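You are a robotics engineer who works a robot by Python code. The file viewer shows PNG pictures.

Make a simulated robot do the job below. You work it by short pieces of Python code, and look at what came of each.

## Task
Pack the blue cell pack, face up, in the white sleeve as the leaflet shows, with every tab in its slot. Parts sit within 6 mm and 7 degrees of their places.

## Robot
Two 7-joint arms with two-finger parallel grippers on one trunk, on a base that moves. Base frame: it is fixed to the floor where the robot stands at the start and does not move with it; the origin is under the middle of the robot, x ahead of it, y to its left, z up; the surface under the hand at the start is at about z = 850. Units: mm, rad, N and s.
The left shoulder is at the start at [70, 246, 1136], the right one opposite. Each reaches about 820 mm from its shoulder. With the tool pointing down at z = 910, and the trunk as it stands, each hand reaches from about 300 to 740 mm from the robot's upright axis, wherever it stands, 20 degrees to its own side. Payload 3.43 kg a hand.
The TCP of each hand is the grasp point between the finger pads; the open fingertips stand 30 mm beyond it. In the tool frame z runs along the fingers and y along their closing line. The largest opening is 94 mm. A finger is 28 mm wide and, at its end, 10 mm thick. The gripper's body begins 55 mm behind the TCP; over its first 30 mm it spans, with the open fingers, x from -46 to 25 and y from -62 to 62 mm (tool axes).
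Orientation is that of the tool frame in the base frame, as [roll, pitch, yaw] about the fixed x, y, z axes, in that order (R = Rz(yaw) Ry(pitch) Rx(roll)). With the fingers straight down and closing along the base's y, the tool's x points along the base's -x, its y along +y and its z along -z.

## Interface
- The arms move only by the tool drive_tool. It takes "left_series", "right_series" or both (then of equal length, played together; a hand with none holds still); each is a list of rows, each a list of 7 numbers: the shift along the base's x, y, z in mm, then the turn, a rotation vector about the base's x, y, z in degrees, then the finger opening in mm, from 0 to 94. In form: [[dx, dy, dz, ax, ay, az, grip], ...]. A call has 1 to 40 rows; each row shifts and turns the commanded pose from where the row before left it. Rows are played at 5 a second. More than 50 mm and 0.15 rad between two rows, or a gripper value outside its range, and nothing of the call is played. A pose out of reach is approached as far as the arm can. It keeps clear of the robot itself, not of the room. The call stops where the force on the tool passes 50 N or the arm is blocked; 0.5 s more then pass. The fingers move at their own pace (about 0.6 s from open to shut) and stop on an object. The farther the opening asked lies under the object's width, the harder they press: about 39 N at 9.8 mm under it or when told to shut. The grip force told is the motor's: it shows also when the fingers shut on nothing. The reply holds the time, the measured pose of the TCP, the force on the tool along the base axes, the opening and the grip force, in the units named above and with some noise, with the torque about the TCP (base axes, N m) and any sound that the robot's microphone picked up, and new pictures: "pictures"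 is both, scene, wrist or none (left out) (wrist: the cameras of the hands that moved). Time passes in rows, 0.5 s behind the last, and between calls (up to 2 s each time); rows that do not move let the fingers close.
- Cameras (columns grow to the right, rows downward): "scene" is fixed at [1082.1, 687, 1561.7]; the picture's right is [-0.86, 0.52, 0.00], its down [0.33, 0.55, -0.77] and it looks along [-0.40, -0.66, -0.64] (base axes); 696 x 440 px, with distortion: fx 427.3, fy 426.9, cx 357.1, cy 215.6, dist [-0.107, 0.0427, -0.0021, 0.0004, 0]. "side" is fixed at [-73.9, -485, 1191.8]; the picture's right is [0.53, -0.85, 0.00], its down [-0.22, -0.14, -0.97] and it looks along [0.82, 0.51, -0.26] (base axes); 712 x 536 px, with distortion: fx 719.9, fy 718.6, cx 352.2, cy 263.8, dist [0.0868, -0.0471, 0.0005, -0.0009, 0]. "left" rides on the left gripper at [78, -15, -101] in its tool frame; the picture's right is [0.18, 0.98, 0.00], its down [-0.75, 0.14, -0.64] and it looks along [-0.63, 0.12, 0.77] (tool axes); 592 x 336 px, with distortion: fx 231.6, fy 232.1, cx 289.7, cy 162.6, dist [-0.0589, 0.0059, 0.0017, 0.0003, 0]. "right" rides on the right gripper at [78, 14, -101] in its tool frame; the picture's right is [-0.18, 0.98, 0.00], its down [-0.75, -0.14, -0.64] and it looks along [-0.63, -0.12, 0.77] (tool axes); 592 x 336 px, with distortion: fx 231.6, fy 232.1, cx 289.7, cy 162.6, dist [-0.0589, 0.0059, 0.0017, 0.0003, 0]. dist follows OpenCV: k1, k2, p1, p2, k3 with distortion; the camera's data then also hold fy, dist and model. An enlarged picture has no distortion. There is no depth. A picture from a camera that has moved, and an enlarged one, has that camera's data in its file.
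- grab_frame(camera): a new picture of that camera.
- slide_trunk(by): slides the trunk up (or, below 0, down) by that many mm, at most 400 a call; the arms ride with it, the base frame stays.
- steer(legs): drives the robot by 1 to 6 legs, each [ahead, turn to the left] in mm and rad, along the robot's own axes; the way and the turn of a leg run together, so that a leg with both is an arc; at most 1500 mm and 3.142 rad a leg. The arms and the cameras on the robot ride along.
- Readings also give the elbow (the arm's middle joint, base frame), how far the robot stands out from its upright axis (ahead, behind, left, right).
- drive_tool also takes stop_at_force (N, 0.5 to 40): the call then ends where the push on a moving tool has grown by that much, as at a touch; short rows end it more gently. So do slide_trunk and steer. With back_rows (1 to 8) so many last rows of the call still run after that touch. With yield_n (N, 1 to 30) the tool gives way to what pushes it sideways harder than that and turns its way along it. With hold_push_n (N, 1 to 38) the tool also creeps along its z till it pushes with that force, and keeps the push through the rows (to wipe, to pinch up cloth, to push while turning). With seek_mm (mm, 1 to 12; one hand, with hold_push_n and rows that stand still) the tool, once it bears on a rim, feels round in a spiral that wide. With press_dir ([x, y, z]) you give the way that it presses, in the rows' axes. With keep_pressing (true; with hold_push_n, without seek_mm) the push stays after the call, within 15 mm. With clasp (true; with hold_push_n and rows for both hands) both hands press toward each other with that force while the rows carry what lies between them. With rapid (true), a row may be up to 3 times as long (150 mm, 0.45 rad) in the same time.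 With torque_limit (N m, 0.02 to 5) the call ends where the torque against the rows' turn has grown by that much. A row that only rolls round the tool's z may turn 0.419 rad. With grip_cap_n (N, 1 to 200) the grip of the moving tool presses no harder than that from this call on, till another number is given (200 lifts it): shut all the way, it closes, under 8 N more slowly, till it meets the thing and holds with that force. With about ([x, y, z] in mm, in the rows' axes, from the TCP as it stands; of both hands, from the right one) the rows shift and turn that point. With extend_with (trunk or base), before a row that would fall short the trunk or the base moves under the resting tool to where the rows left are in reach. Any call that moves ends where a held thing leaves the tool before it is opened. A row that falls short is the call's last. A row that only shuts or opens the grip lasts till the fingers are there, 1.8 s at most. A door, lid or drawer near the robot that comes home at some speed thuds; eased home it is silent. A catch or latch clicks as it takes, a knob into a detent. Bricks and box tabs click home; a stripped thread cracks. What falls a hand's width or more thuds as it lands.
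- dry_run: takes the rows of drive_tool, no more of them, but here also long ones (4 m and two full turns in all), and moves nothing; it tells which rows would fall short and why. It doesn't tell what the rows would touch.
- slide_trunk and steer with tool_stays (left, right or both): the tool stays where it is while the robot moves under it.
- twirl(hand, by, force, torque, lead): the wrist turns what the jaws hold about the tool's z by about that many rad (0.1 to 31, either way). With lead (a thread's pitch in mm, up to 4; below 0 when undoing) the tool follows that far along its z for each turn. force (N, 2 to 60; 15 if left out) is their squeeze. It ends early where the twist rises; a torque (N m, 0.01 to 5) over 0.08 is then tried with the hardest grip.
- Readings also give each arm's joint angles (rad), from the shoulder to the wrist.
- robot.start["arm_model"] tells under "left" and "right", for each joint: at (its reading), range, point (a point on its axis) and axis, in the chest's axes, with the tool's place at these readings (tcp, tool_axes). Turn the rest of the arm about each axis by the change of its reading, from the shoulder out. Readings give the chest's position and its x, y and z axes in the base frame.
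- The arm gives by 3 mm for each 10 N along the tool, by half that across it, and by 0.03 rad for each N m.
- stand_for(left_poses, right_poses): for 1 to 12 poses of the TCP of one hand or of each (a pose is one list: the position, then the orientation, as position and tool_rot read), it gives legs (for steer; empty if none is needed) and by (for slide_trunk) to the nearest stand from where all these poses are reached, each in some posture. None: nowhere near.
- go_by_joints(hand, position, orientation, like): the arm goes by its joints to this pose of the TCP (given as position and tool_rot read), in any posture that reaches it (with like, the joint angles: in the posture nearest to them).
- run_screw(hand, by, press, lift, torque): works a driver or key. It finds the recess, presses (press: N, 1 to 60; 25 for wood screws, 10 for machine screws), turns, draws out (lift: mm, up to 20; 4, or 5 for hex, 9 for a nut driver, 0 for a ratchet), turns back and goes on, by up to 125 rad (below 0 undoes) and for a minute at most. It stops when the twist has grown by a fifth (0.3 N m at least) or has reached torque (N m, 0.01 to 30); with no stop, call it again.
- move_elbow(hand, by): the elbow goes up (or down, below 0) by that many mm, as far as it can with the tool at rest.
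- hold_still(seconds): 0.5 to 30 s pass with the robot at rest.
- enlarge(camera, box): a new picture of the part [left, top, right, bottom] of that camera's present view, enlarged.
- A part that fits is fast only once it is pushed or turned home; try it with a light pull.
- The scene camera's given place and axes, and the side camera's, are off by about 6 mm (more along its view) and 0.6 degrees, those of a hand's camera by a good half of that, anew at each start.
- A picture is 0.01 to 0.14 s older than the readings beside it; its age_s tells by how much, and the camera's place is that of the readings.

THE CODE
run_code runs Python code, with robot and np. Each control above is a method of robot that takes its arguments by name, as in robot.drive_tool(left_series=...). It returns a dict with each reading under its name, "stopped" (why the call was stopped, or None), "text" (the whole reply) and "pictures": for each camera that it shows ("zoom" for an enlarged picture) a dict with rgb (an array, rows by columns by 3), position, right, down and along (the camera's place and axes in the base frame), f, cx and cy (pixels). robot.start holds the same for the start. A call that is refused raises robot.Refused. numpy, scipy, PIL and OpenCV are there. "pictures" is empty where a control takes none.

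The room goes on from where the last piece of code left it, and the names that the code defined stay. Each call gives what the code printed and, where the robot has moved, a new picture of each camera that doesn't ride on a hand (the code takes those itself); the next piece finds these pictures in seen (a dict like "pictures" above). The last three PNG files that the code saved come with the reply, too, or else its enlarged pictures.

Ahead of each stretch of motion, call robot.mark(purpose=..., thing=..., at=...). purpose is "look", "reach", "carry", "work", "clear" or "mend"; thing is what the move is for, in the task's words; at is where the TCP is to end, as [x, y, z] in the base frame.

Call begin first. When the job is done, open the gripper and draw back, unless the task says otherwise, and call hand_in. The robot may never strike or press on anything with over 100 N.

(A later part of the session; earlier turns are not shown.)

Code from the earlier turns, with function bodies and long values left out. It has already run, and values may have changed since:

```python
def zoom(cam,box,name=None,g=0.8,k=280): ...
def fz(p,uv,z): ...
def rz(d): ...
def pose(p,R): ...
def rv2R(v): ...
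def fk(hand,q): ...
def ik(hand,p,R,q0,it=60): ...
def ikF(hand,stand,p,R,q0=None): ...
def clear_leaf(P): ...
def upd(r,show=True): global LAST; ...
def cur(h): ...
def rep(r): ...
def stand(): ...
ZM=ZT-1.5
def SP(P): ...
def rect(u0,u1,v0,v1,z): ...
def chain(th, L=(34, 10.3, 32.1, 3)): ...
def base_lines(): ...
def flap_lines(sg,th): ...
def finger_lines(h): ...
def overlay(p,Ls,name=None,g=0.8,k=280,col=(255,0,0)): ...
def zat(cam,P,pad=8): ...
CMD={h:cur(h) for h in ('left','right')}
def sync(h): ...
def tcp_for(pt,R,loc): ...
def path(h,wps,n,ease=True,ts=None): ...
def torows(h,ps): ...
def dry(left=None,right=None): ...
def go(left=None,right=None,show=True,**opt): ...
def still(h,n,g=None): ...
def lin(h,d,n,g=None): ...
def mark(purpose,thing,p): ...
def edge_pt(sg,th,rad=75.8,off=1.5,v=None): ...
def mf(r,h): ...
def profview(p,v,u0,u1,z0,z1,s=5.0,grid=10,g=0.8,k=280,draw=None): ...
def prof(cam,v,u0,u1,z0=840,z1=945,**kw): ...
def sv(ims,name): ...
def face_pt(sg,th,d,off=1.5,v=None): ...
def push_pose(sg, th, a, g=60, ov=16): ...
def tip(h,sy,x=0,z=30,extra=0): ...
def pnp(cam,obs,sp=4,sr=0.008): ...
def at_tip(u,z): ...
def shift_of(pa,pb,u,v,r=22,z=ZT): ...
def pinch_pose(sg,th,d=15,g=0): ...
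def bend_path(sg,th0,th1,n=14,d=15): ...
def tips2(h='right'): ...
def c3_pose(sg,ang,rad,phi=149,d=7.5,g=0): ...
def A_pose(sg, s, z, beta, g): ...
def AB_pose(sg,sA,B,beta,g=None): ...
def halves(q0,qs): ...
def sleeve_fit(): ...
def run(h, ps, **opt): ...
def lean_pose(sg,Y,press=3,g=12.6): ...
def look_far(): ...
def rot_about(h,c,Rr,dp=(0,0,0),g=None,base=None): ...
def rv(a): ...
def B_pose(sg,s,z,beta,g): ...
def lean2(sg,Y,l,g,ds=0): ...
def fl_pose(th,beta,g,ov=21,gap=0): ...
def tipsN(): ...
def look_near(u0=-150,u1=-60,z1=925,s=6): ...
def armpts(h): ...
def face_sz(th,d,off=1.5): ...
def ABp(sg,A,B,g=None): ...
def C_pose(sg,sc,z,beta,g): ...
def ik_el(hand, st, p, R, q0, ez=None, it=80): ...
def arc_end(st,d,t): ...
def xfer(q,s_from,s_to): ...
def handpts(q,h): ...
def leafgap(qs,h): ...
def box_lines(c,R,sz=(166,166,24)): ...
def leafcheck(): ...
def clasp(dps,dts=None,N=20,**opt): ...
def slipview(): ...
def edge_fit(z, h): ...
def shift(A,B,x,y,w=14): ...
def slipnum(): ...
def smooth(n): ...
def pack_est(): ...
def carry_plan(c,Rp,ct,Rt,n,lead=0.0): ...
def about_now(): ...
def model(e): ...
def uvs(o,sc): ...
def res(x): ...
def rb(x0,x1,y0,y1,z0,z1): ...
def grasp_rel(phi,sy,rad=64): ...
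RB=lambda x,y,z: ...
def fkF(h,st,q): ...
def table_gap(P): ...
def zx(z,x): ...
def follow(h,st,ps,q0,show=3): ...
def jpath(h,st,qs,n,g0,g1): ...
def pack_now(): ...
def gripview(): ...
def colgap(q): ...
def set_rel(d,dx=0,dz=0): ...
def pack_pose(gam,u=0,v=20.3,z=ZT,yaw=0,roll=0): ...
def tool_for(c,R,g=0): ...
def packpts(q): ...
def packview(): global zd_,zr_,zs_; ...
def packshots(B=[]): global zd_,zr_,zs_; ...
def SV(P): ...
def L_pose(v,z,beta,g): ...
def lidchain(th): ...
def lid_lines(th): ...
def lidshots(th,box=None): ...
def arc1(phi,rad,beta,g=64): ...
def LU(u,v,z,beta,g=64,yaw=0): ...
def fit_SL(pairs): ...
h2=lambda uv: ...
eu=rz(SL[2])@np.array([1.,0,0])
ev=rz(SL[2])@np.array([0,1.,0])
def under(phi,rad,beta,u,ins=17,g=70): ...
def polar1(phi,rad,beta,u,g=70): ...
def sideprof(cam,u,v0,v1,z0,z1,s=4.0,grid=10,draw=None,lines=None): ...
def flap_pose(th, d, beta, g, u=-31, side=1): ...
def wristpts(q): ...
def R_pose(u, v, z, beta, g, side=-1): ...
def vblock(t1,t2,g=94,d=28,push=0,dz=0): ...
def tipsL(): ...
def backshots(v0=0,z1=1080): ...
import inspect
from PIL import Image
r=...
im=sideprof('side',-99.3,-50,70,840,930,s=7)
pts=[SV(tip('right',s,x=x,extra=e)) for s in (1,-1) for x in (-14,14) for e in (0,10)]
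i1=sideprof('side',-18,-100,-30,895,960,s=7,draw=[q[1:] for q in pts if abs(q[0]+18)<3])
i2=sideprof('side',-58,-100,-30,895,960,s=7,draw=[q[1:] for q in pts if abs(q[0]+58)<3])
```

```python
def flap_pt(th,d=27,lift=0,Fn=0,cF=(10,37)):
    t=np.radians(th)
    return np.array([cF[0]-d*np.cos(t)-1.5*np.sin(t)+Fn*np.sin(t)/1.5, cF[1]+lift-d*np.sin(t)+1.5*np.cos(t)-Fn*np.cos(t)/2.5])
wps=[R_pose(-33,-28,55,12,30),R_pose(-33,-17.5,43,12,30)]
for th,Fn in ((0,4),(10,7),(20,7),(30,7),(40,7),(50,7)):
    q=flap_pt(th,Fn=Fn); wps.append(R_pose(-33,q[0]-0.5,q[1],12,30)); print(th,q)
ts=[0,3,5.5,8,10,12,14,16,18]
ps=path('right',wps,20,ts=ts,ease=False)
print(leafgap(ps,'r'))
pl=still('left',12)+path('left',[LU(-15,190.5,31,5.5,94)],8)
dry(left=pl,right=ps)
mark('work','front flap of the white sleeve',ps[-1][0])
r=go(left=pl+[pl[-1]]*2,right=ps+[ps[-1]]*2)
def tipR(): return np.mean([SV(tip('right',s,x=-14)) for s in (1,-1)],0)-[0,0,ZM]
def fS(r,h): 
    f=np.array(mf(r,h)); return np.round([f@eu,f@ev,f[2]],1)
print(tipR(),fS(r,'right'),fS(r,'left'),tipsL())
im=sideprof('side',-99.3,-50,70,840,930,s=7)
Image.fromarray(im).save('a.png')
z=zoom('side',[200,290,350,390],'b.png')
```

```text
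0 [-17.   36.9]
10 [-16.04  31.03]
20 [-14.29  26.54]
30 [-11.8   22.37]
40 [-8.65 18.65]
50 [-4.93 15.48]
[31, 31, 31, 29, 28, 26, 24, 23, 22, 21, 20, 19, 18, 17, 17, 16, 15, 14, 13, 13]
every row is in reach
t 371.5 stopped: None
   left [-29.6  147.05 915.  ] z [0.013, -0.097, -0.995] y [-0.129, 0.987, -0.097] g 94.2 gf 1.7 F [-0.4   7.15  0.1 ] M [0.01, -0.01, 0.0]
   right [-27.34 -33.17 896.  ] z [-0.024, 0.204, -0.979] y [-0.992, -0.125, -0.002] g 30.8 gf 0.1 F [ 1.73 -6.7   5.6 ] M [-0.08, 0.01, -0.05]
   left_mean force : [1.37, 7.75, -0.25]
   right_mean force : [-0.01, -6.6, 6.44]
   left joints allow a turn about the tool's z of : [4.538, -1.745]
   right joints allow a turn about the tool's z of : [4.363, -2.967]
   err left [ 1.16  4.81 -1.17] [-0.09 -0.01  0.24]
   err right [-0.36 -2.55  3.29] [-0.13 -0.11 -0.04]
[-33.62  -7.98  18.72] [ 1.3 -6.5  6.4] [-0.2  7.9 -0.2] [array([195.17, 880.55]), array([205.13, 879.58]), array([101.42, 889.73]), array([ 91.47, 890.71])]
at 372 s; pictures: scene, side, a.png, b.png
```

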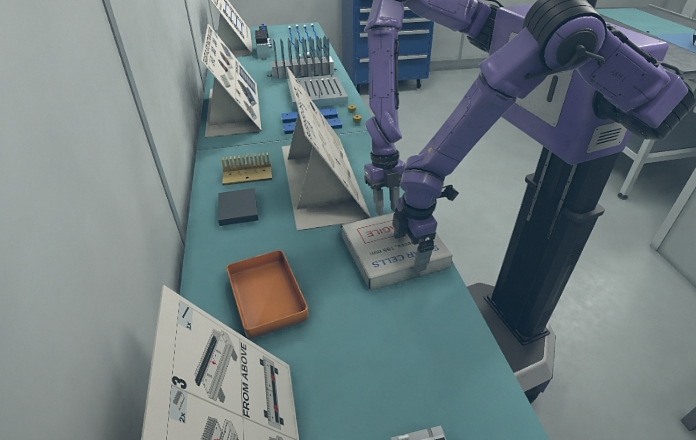

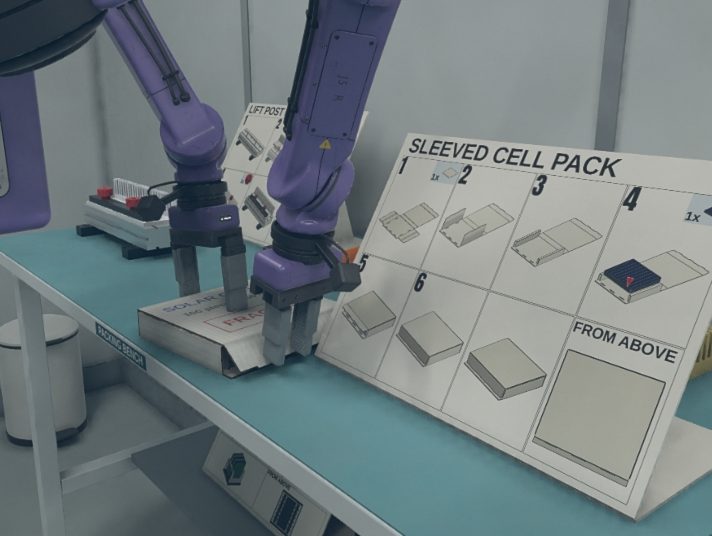

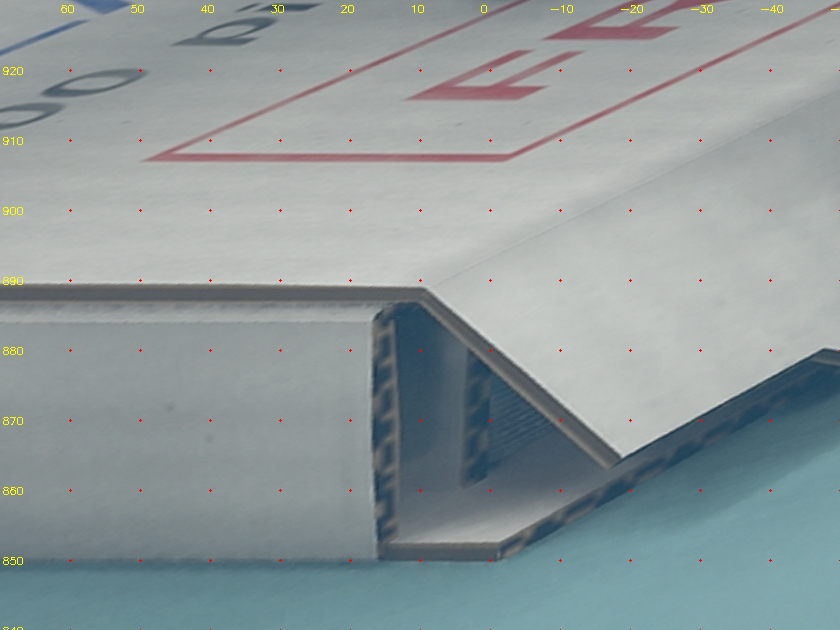

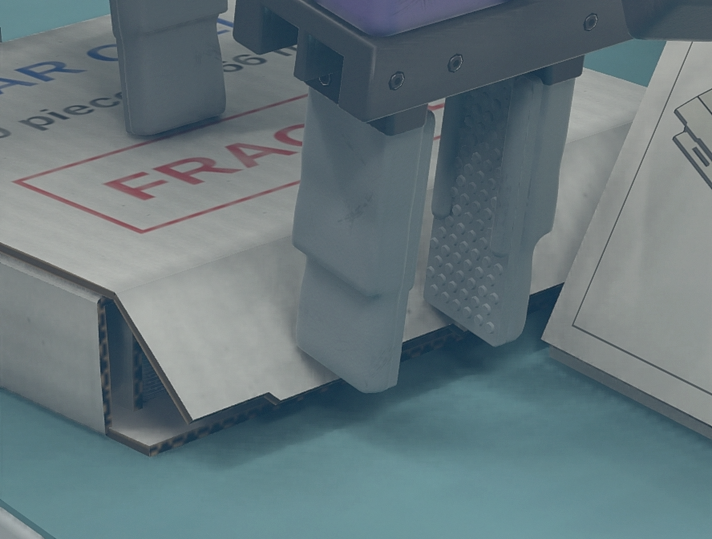

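```python
wps=[R_pose(-33,v,z,12,30) for v,z in ((-1.7,13.4),(1.8,12.8),(5.0,17),(8.7,19))]
ps=path('right',wps,12)
print(leafgap(ps,'r'))
pl=path('left',[LU(-15,188.5,31,9,94)],7); pl+= [pl[-1]]*5
mark('work','front flap of the white sleeve',ps[-1][0])
r=go(left=pl+[pl[-1]]*2,right=ps+[ps[-1]]*2)
def look2(r):
    print(tipR(),fS(r,'right'),fS(r,'left'),tipsL())
    im=sideprof('side',-99.3,-50,70,840,930,s=7)
    Image.fromarray(im).save('a.png')
    z=zoom('side',[200,290,350,390],'b.png')
look2(r)
```

```text
[13, 13, 13, 13, 13, 13, 14, 15, 15, 16, 17, 17]
t 374.4 stopped: None
   left [-30.74 147.93 917.6 ] z [0.016, -0.136, -0.991] y [-0.129, 0.982, -0.137] g 94.2 gf 1.5 F [-2.01 14.1  -2.1 ] M [0.44, 0.05, 0.01]
   right [-29.81 -22.07 897.2 ] z [-0.022, 0.198, -0.98] y [-0.992, -0.127, -0.004] g 30.8 gf 0.0 F [  1.34 -14.     4.6 ] M [-0.28, 0.0, -0.01]
   left_mean force : [2.42, 13.18, -1.06]
   right_mean force : [-2.82, -13.91, 4.98]
   left joints allow a turn about the tool's z of : [4.363, -2.269]
   right joints allow a turn about the tool's z of : [4.014, -2.967]
   err left [ 0.04  5.52 -1.18] [1.09 0.26 0.24]
   err right [-1.06 -5.47  0.97] [-0.51 -0.27  0.05]
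[-34.66   3.15  19.78] [ -0.  -14.2   5. ] [-0.2 13.4 -1.1] [array([194.78, 881.42]), array([204.68, 880.05]), array([101.47, 894.34]), array([ 91.56, 895.72])]
at 374 s; pictures: scene, side, a.png, b.png
```

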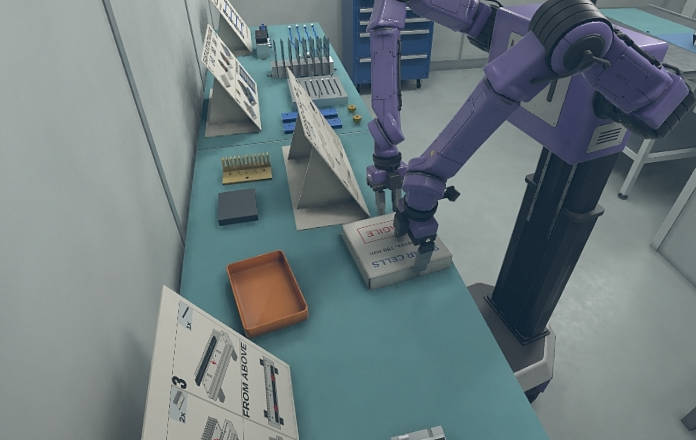

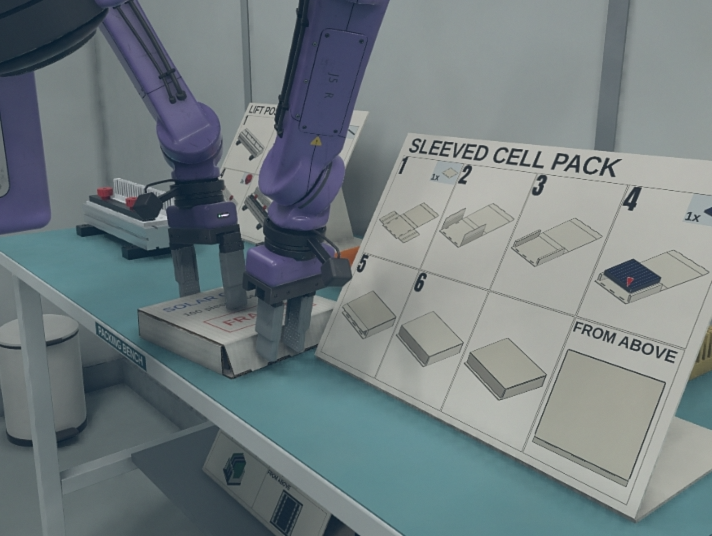

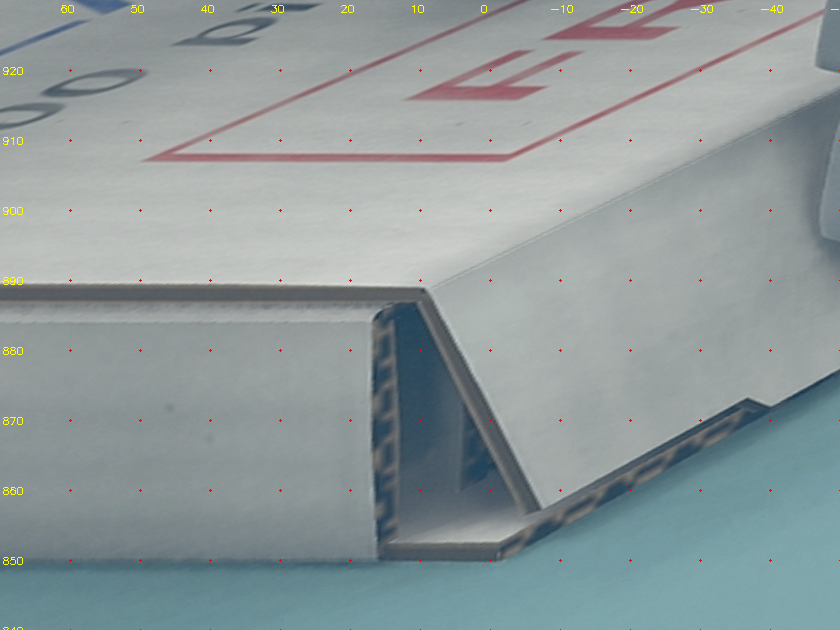

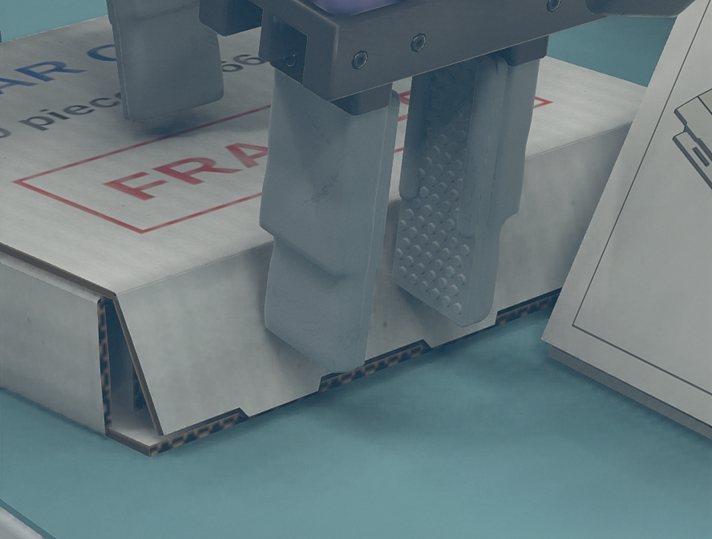

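```python
wps=[R_pose(-35,-1,16,10,30),R_pose(-35,-9,9,6,30),R_pose(-35,-15.5,2.5,3,30)]
ps=path('right',wps,9)
print(leafgap(ps,'r'))
pl=path('left',[LU(-15,191.5,31,10,94)],4); pl+= [pl[-1]]*5
dry(left=pl,right=ps)
assert min(leafgap(ps,'r'))>7
mark('work','front flap of the white sleeve',ps[-1][0])
r=go(left=pl+[pl[-1]]*2,right=ps+[ps[-1]]*2)
look2(r)
```

```text
[16, 16, 16, 15, 14, 14, 13, 13, 13]
every row is in reach
t 376.7 stopped: None
   left [-30.12 150.46 918.9 ] z [0.017, -0.167, -0.986] y [-0.129, 0.977, -0.168] g 94.2 gf 1.5 F [-1.09  4.49  0.4 ] M [0.16, 0.05, 0.06]
   right [-30.08 -37.25 885.3 ] z [-0.003, 0.05, -0.999] y [-0.992, -0.129, -0.004] g 30.9 gf 0.3 F [-0.53 -2.5   0.2 ] M [-0.02, 0.02, 0.04]
   left_mean force : [0.08, 4.52, 1.02]
   right_mean force : [-0.78, -1.82, 0.38]
   left joints allow a turn about the tool's z of : [4.363, -2.443]
   right joints allow a turn about the tool's z of : [2.793, -3.142]
   err left [ 1.13  4.43 -0.61] [0.3  0.33 0.24]
   err right [-1.83 -0.74  2.77] [-0.11 -0.22  0.2 ]
[-36.86 -16.07   5.24] [-0.4 -1.9  0.4] [-0.8  4.4  1. ] [array([196.07, 881.42]), array([205.93, 879.74]), array([103.21, 897.23]), array([ 93.35, 898.91])]
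at 377 s; pictures: scene, side, a.png, b.png
```

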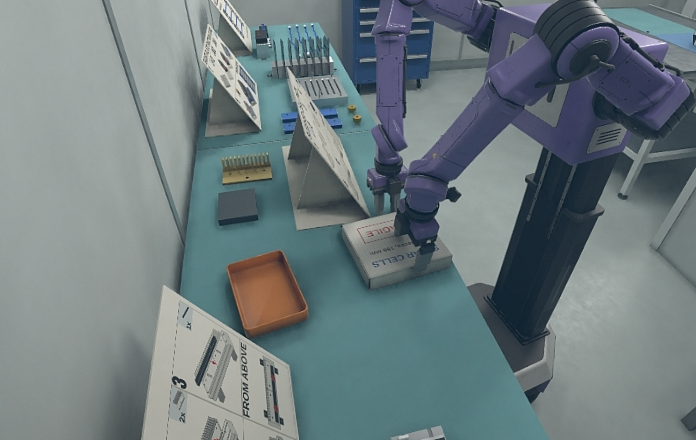

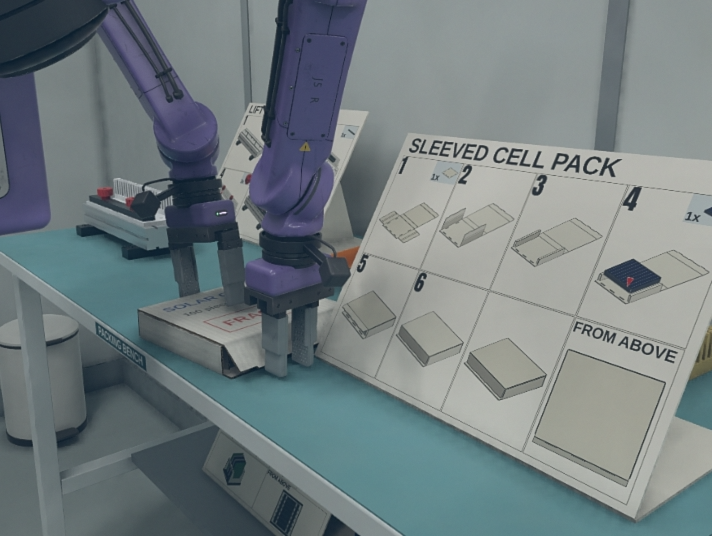

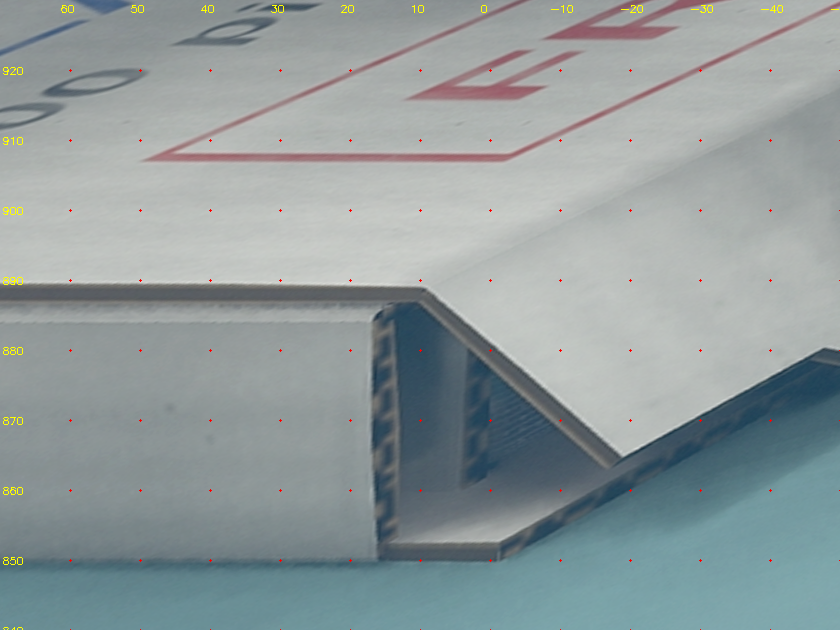

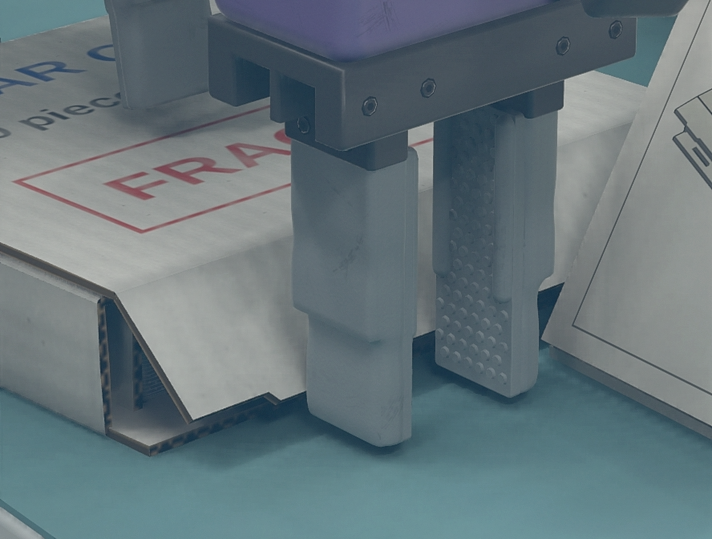

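```python
wps=[R_pose(-35,-5,3,4,30),R_pose(-35,4,4.5,5,30),R_pose(-35,10,5.5,5,30)]
ps=path('right',wps,8)
print(leafgap(ps,'r'))
pl=path('left',[LU(-15,189.5,31,10,94)],5); pl+= [pl[-1]]*3
dry(left=pl,right=ps)
mark('work','front flap of the white sleeve',ps[-1][0])
r=go(left=pl+[pl[-1]]*2,right=ps+[ps[-1]]*2)
look2(r)
```

```text
[13, 14, 14, 15, 15, 15, 16, 17]
every row is in reach
t 378.8 stopped: None
   left [-30.15 150.24 918.8 ] z [0.017, -0.166, -0.986] y [-0.129, 0.978, -0.167] g 94.2 gf 1.8 F [-1.29  7.59  0.1 ] M [0.19, 0.06, 0.03]
   right [-32.28 -13.2  885.1 ] z [-0.012, 0.08, -0.997] y [-0.991, -0.131, 0.002] g 31.4 gf 0.9 F [ 0.74 -5.03 -1.  ] M [-0.13, -0.01, 0.06]
   left_mean force : [1.6, 8.15, 0.43]
   right_mean force : [-2.3, -4.99, -0.78]
   left joints allow a turn about the tool's z of : [4.363, -2.443]
   right joints allow a turn about the tool's z of : [2.618, -3.142]
   err left [ 0.84  6.19 -0.71] [0.36 0.33 0.24]
   err right [-0.95 -0.98  0.13] [-0.37  0.04  0.27]
[-36.19   8.97   5.53] [-1.3 -5.3 -0.8] [-0.   8.3  0.4] [array([195.89, 881.36]), array([205.75, 879.7 ]), array([103.01, 897.08]), array([ 93.15, 898.75])]
at 379 s; pictures: scene, side, a.png, b.png
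```

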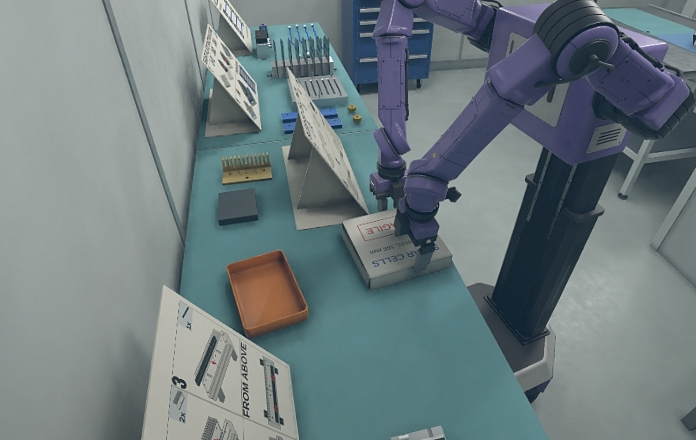

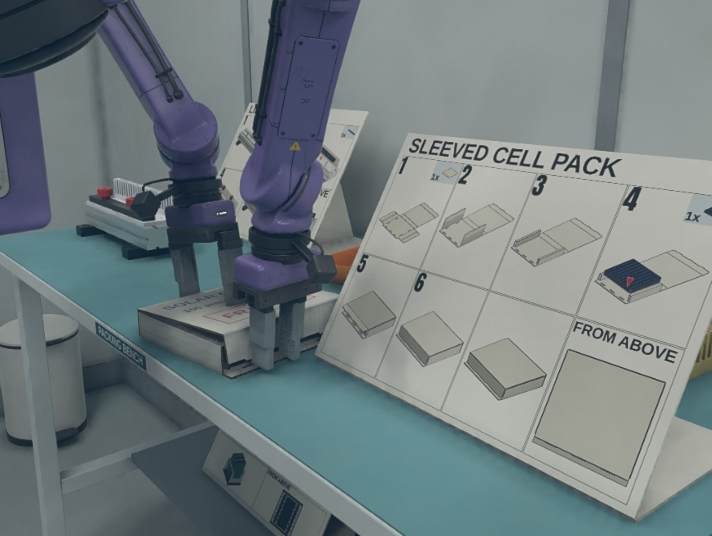

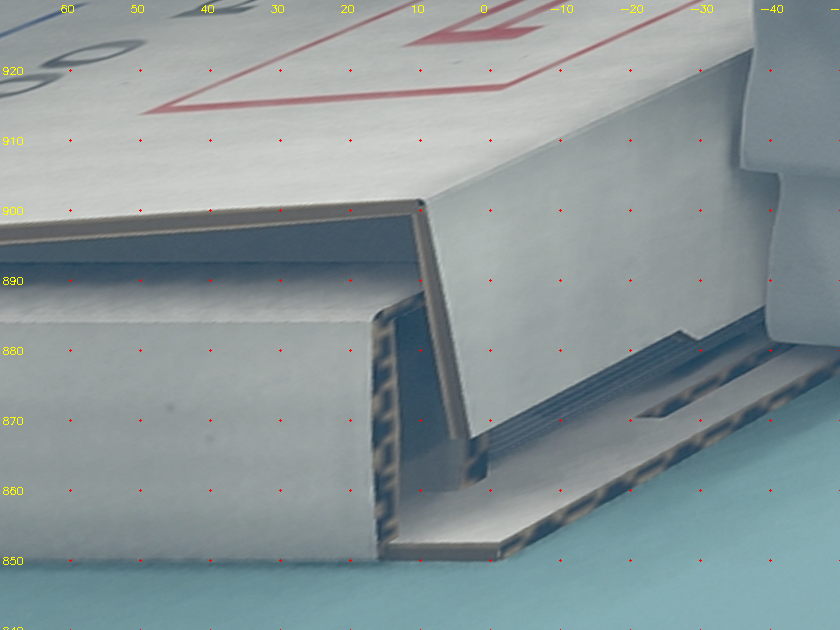

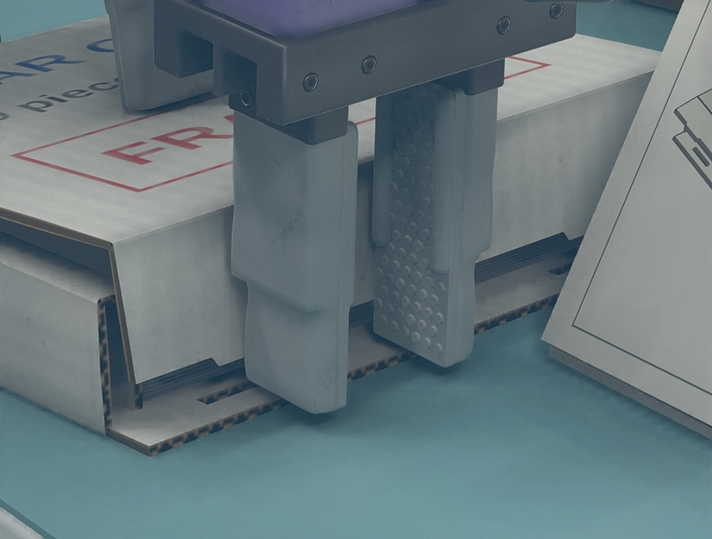

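```python
z=zoom('right',[150,80,450,230],'a.png')
z=zoom('side',[222,345,272,380],'b.png')
i1=sideprof('side',-74,-10,30,845,880,s=14,grid=5)
i2=sideprof('side',-20.5,-10,30,845,880,s=14,grid=5,draw=[tipR()[1:]+[0,ZM]])
sv([i1,i2],'c.png')
```

```text
at 379 s; pictures: a.png, b.png, c.png
```

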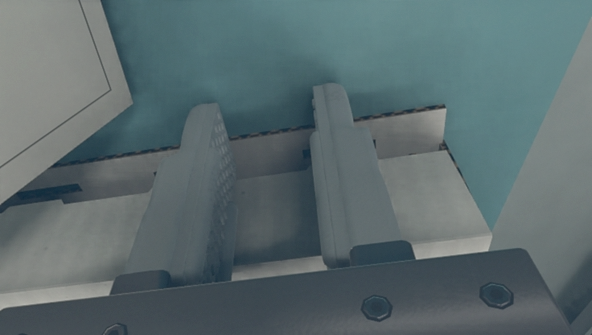

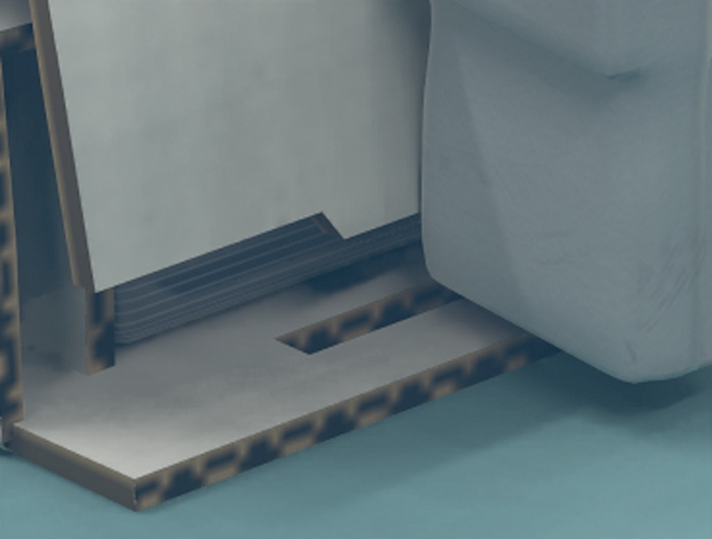

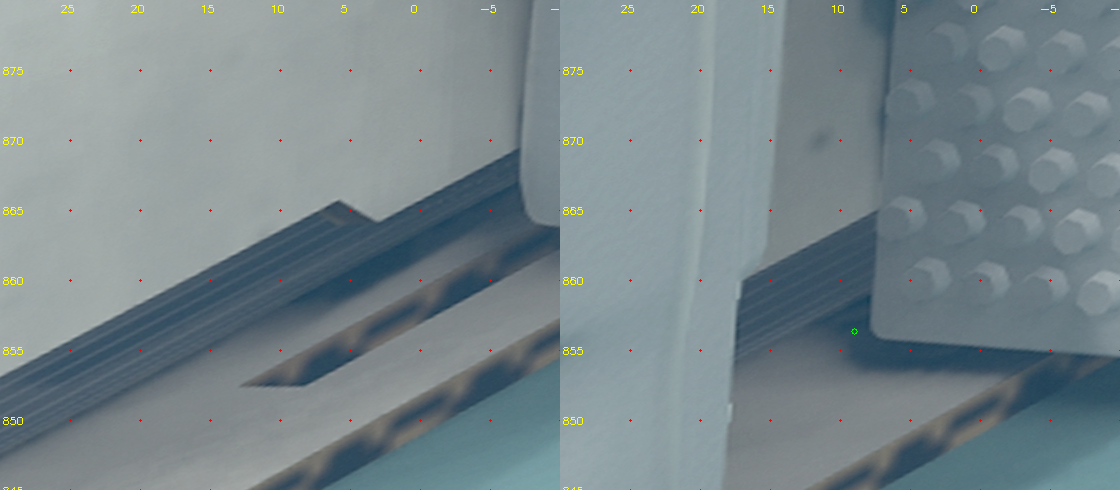

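```python
ps=path('right',[R_pose(-35,11.8,6.5,5,30)],3); ps+=[ps[-1]]*5
pl=path('left',[LU(-15,190,29,5,94)],8)
dry(left=pl,right=ps)
mark('work','lid of the white sleeve, tabs into their slots',pl[-1][0])
r=go(left=pl+[pl[-1]]*2,right=ps+[ps[-1]]*2)
look2(r)
z=zoom('side',[222,345,272,380],'c.png')
```

```text
every row is in reach
t 380.9 stopped: None
   left [-30.39 145.62 914.9 ] z [0.009, -0.091, -0.996] y [-0.13, 0.987, -0.091] g 94.2 gf 1.2 F [-1.58 10.34  7.1 ] M [-0.17, -0.06, -0.09]
   right [-33.04 -12.5  886.  ] z [-0.007, 0.082, -0.997] y [-0.992, -0.128, -0.004] g 31.1 gf 0.1 F [ 1.28 -4.74 -4.2 ] M [-0.1, 0.01, -0.02]
   left_mean force : [1.29, 10.76, 7.24]
   right_mean force : [-0.68, -5.85, -2.91]
   left joints allow a turn about the tool's z of : [4.538, -1.571]
   right joints allow a turn about the tool's z of : [2.618, -3.142]
   heard : click, click, click
   err left [0.28 4.18 1.12] [-0.27  0.14  0.24]
   err right [-1.48 -2.07  0.03] [-0.27 -0.24  0.13]
[-36.67   9.78   6.45] [ 0.5 -5.9 -2.9] [-0.9 10.8  7.2] [array([194.06, 880.72]), array([204.02, 879.8 ]), array([100.26, 889.33]), array([ 90.3 , 890.25])]
at 381 s; pictures: scene, side, a.png, b.png, c.png
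```

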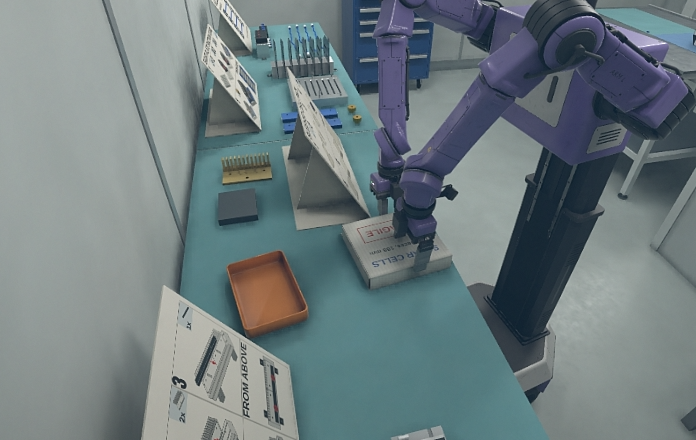

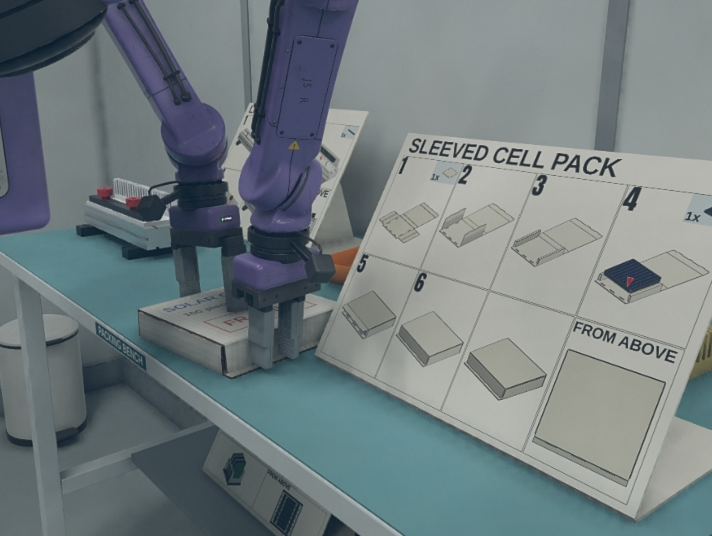

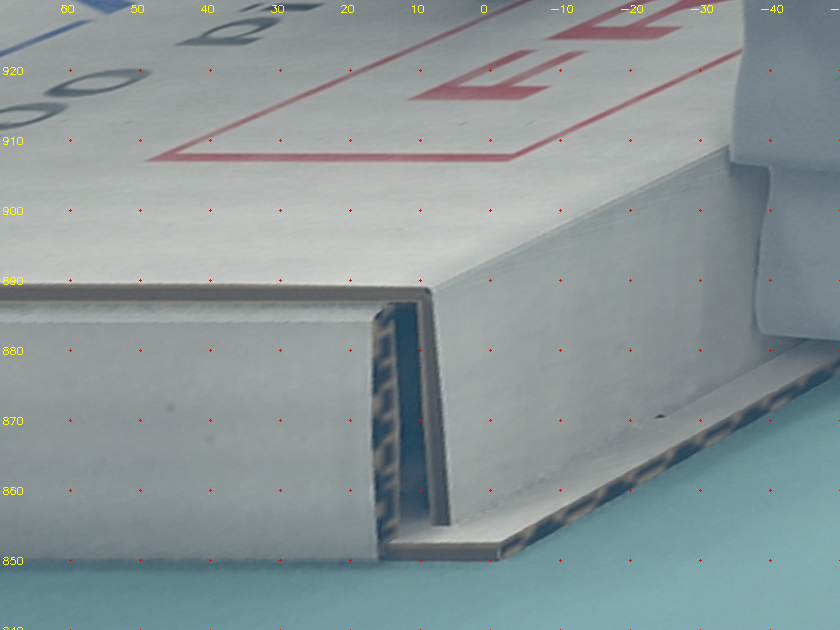

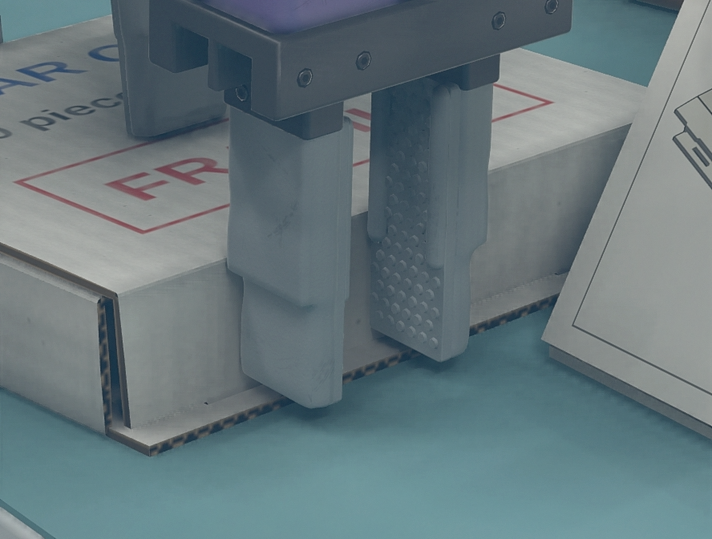

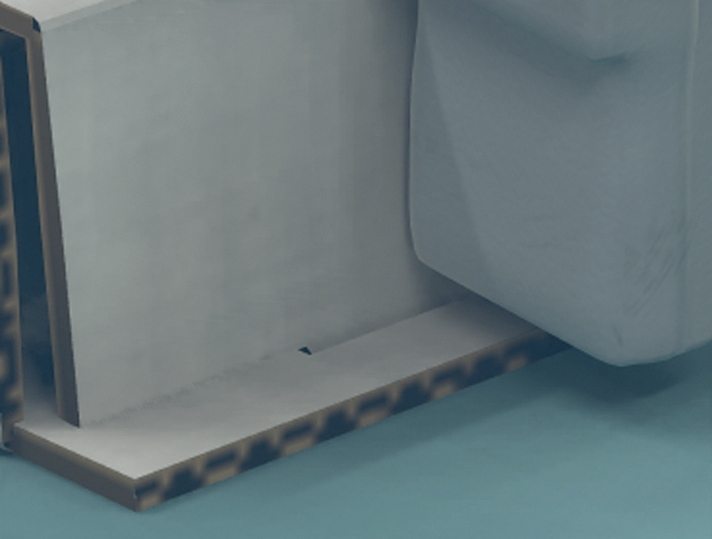

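```python
ps=path('right',[R_pose(-35,2,6.5,5,30),R_pose(-37,-14,9,5,30),R_pose(-42,-34,22,5,30)],8)
print(leafgap(ps,'r'))
pl=path('left',[LU(-15,194,28.5,5,94)],4); pl+=[pl[-1]]*4
dry(left=pl,right=ps)
mark('clear','front flap of the white sleeve',ps[-1][0])
r=go(left=pl+[pl[-1]]*2,right=ps+[ps[-1]]*2)
look2(r)
z=zoom('right',[120,110,460,260],'c.png')
```

```text
[16, 15, 15, 15, 16, 18, 21, 23]
every row is in reach
t 383.0 stopped: None
   left [-30.32 145.75 914.9 ] z [0.012, -0.093, -0.996] y [-0.127, 0.987, -0.093] g 94.2 gf 1.6 F [-0.98  1.04  9.7 ] M [-0.13, 0.02, -0.03]
   right [-35.26 -57.26 901.9 ] z [-0.008, 0.087, -0.996] y [-0.992, -0.128, -0.004] g 31.1 gf 0.2 F [ 0.54 -0.03 -0.1 ] M [0.0, 0.0, 0.0]
   left_mean force : [-0.94, 1.97, 9.25]
   right_mean force : [-0.17, -0.02, -0.79]
   left joints allow a turn about the tool's z of : [4.538, -1.745]
   right joints allow a turn about the tool's z of : [3.491, -2.967]
   err left [0.84 0.34 1.62] [-0.36 -0.05  0.13]
   err right [-2.53 -0.51  0.43] [ 0.01 -0.21  0.13]
[-44.51 -34.19  22.43] [-0.2 -0.1 -0.8] [-1.3  1.7  9.2] [array([194.11, 880.63]), array([204.07, 879.69]), array([100.33, 889.43]), array([ 90.37, 890.37])]
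at 383 s; pictures: scene, side, a.png, b.png, c.png
```

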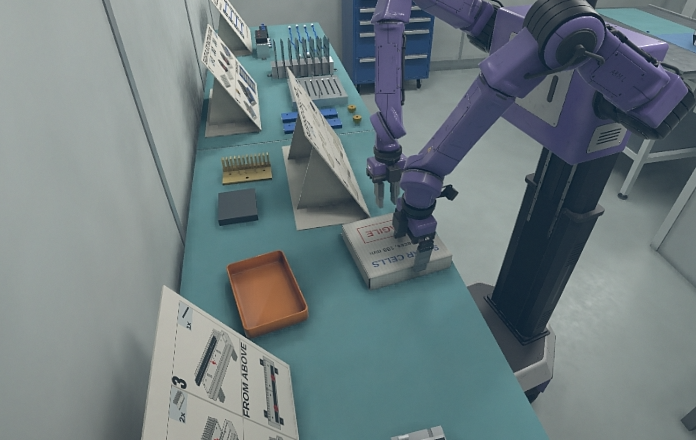

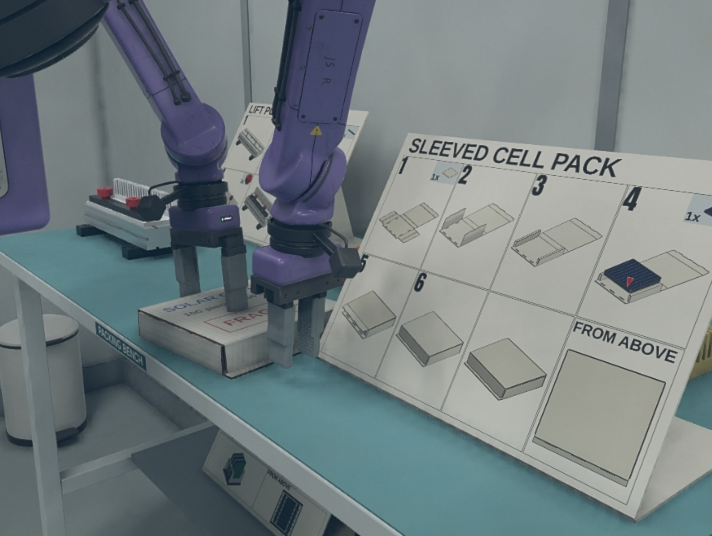

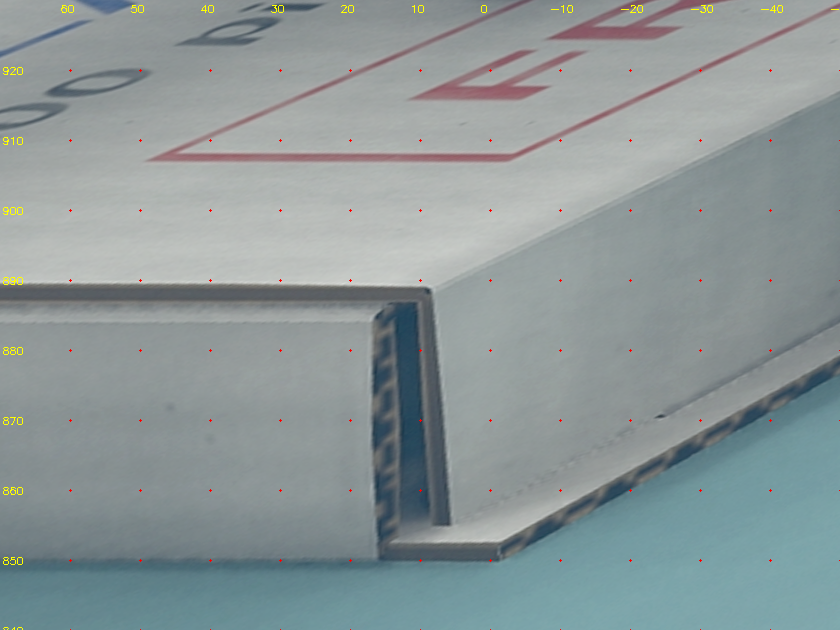

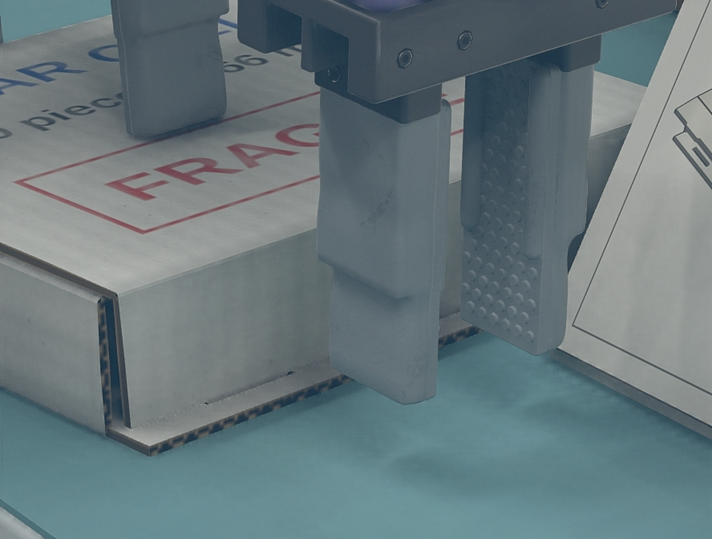

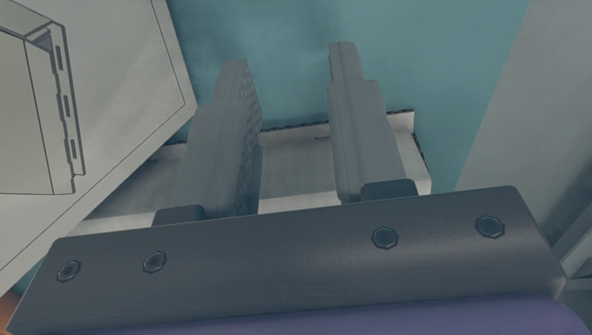

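```python
pl=path('left',[LU(-15,196.5,32.5,5,94),LU(-15,203,38,5,94)],6)
mark('clear','lid of the white sleeve',pl[-1][0])
r=go(left=pl+[pl[-1]]*2)
look2(r)
im=sideprof('side',-99.3,-15,215,840,905,s=5)
Image.fromarray(im).save('c.png')
```

```text
t 385.4 stopped: None
   left [-33.26 154.78 922.8 ] z [0.006, -0.088, -0.996] y [-0.129, 0.988, -0.088] g 93.3 gf 0.1 F [ 0.98 -0.72  0.4 ] M [0.02, 0.01, -0.03]
   right [-34.13 -56.24 901.6 ] z [-0.009, 0.087, -0.996] y [-0.992, -0.128, -0.003] g 31.1 gf 0.0 F [-0.19 -0.7   0.2 ] M [0.03, -0.01, 0.01]
   left_mean force : [0.02, 0.12, 0.15]
   right_mean force : [0.03, -0.03, -0.08]
   left joints allow a turn about the tool's z of : [4.538, -1.745]
   err left [-0.96  0.44  0.02] [-0.11  0.27  0.18]
[-43.28 -33.33  22.13] [ 0.  -0.  -0.1] [-0.   0.1  0.2] [array([203.17, 888.79]), array([213.13, 887.91]), array([110.23, 897.05]), array([100.27, 897.93])]
at 385 s; pictures: scene, side, a.png, b.png, c.png
```

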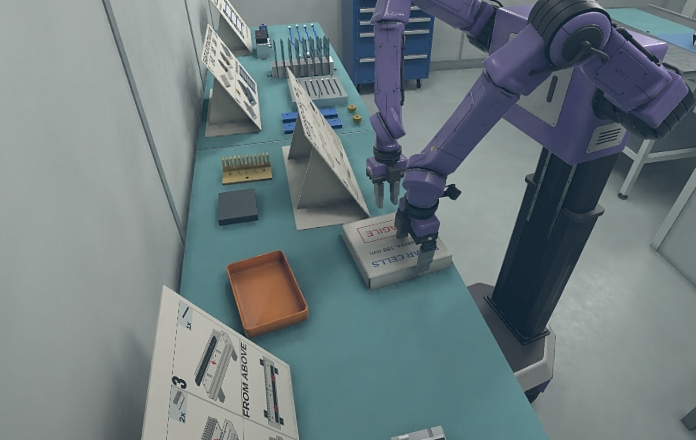

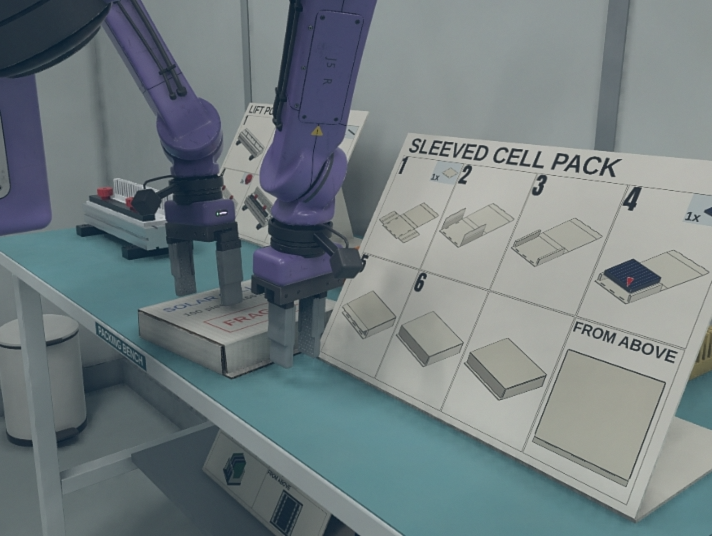

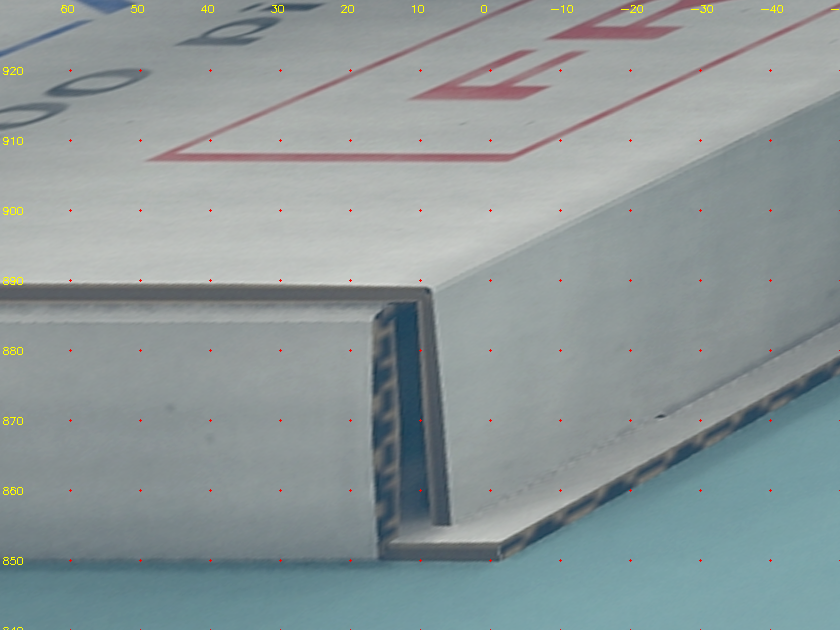

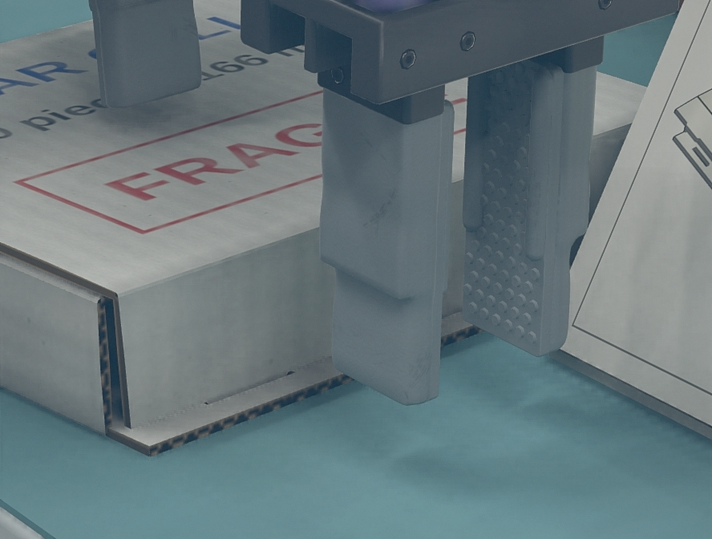

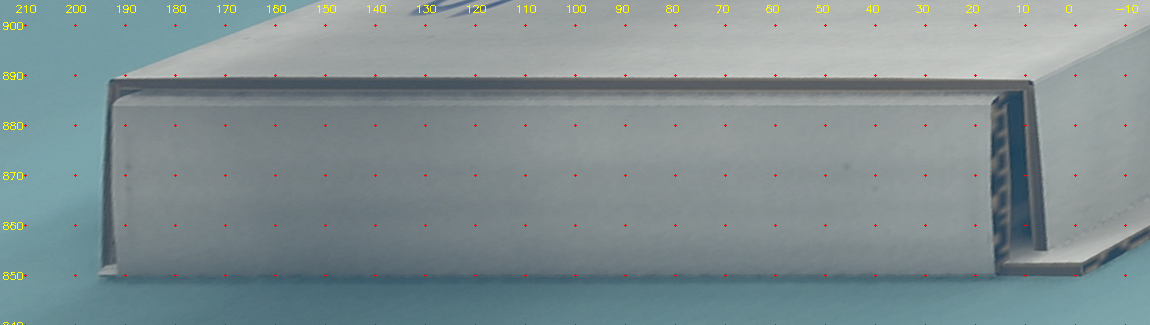

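```python
i1=prof('side',14.7,-115,-75,843,895,s=10)
i2=prof('scene',190,75,115,843,895,s=10)
i3=prof('scene',190,-115,-75,843,895,s=10)
sv([i1,i2,i3],'a.png')
im=sideprof('scene',99.3,-15,215,840,905,s=5); Image.fromarray(im).save('b.png')
z=zoom('scene',[330,200,470,295],'c.png')
```

```text
at 385 s; pictures: a.png, b.png, c.png
```

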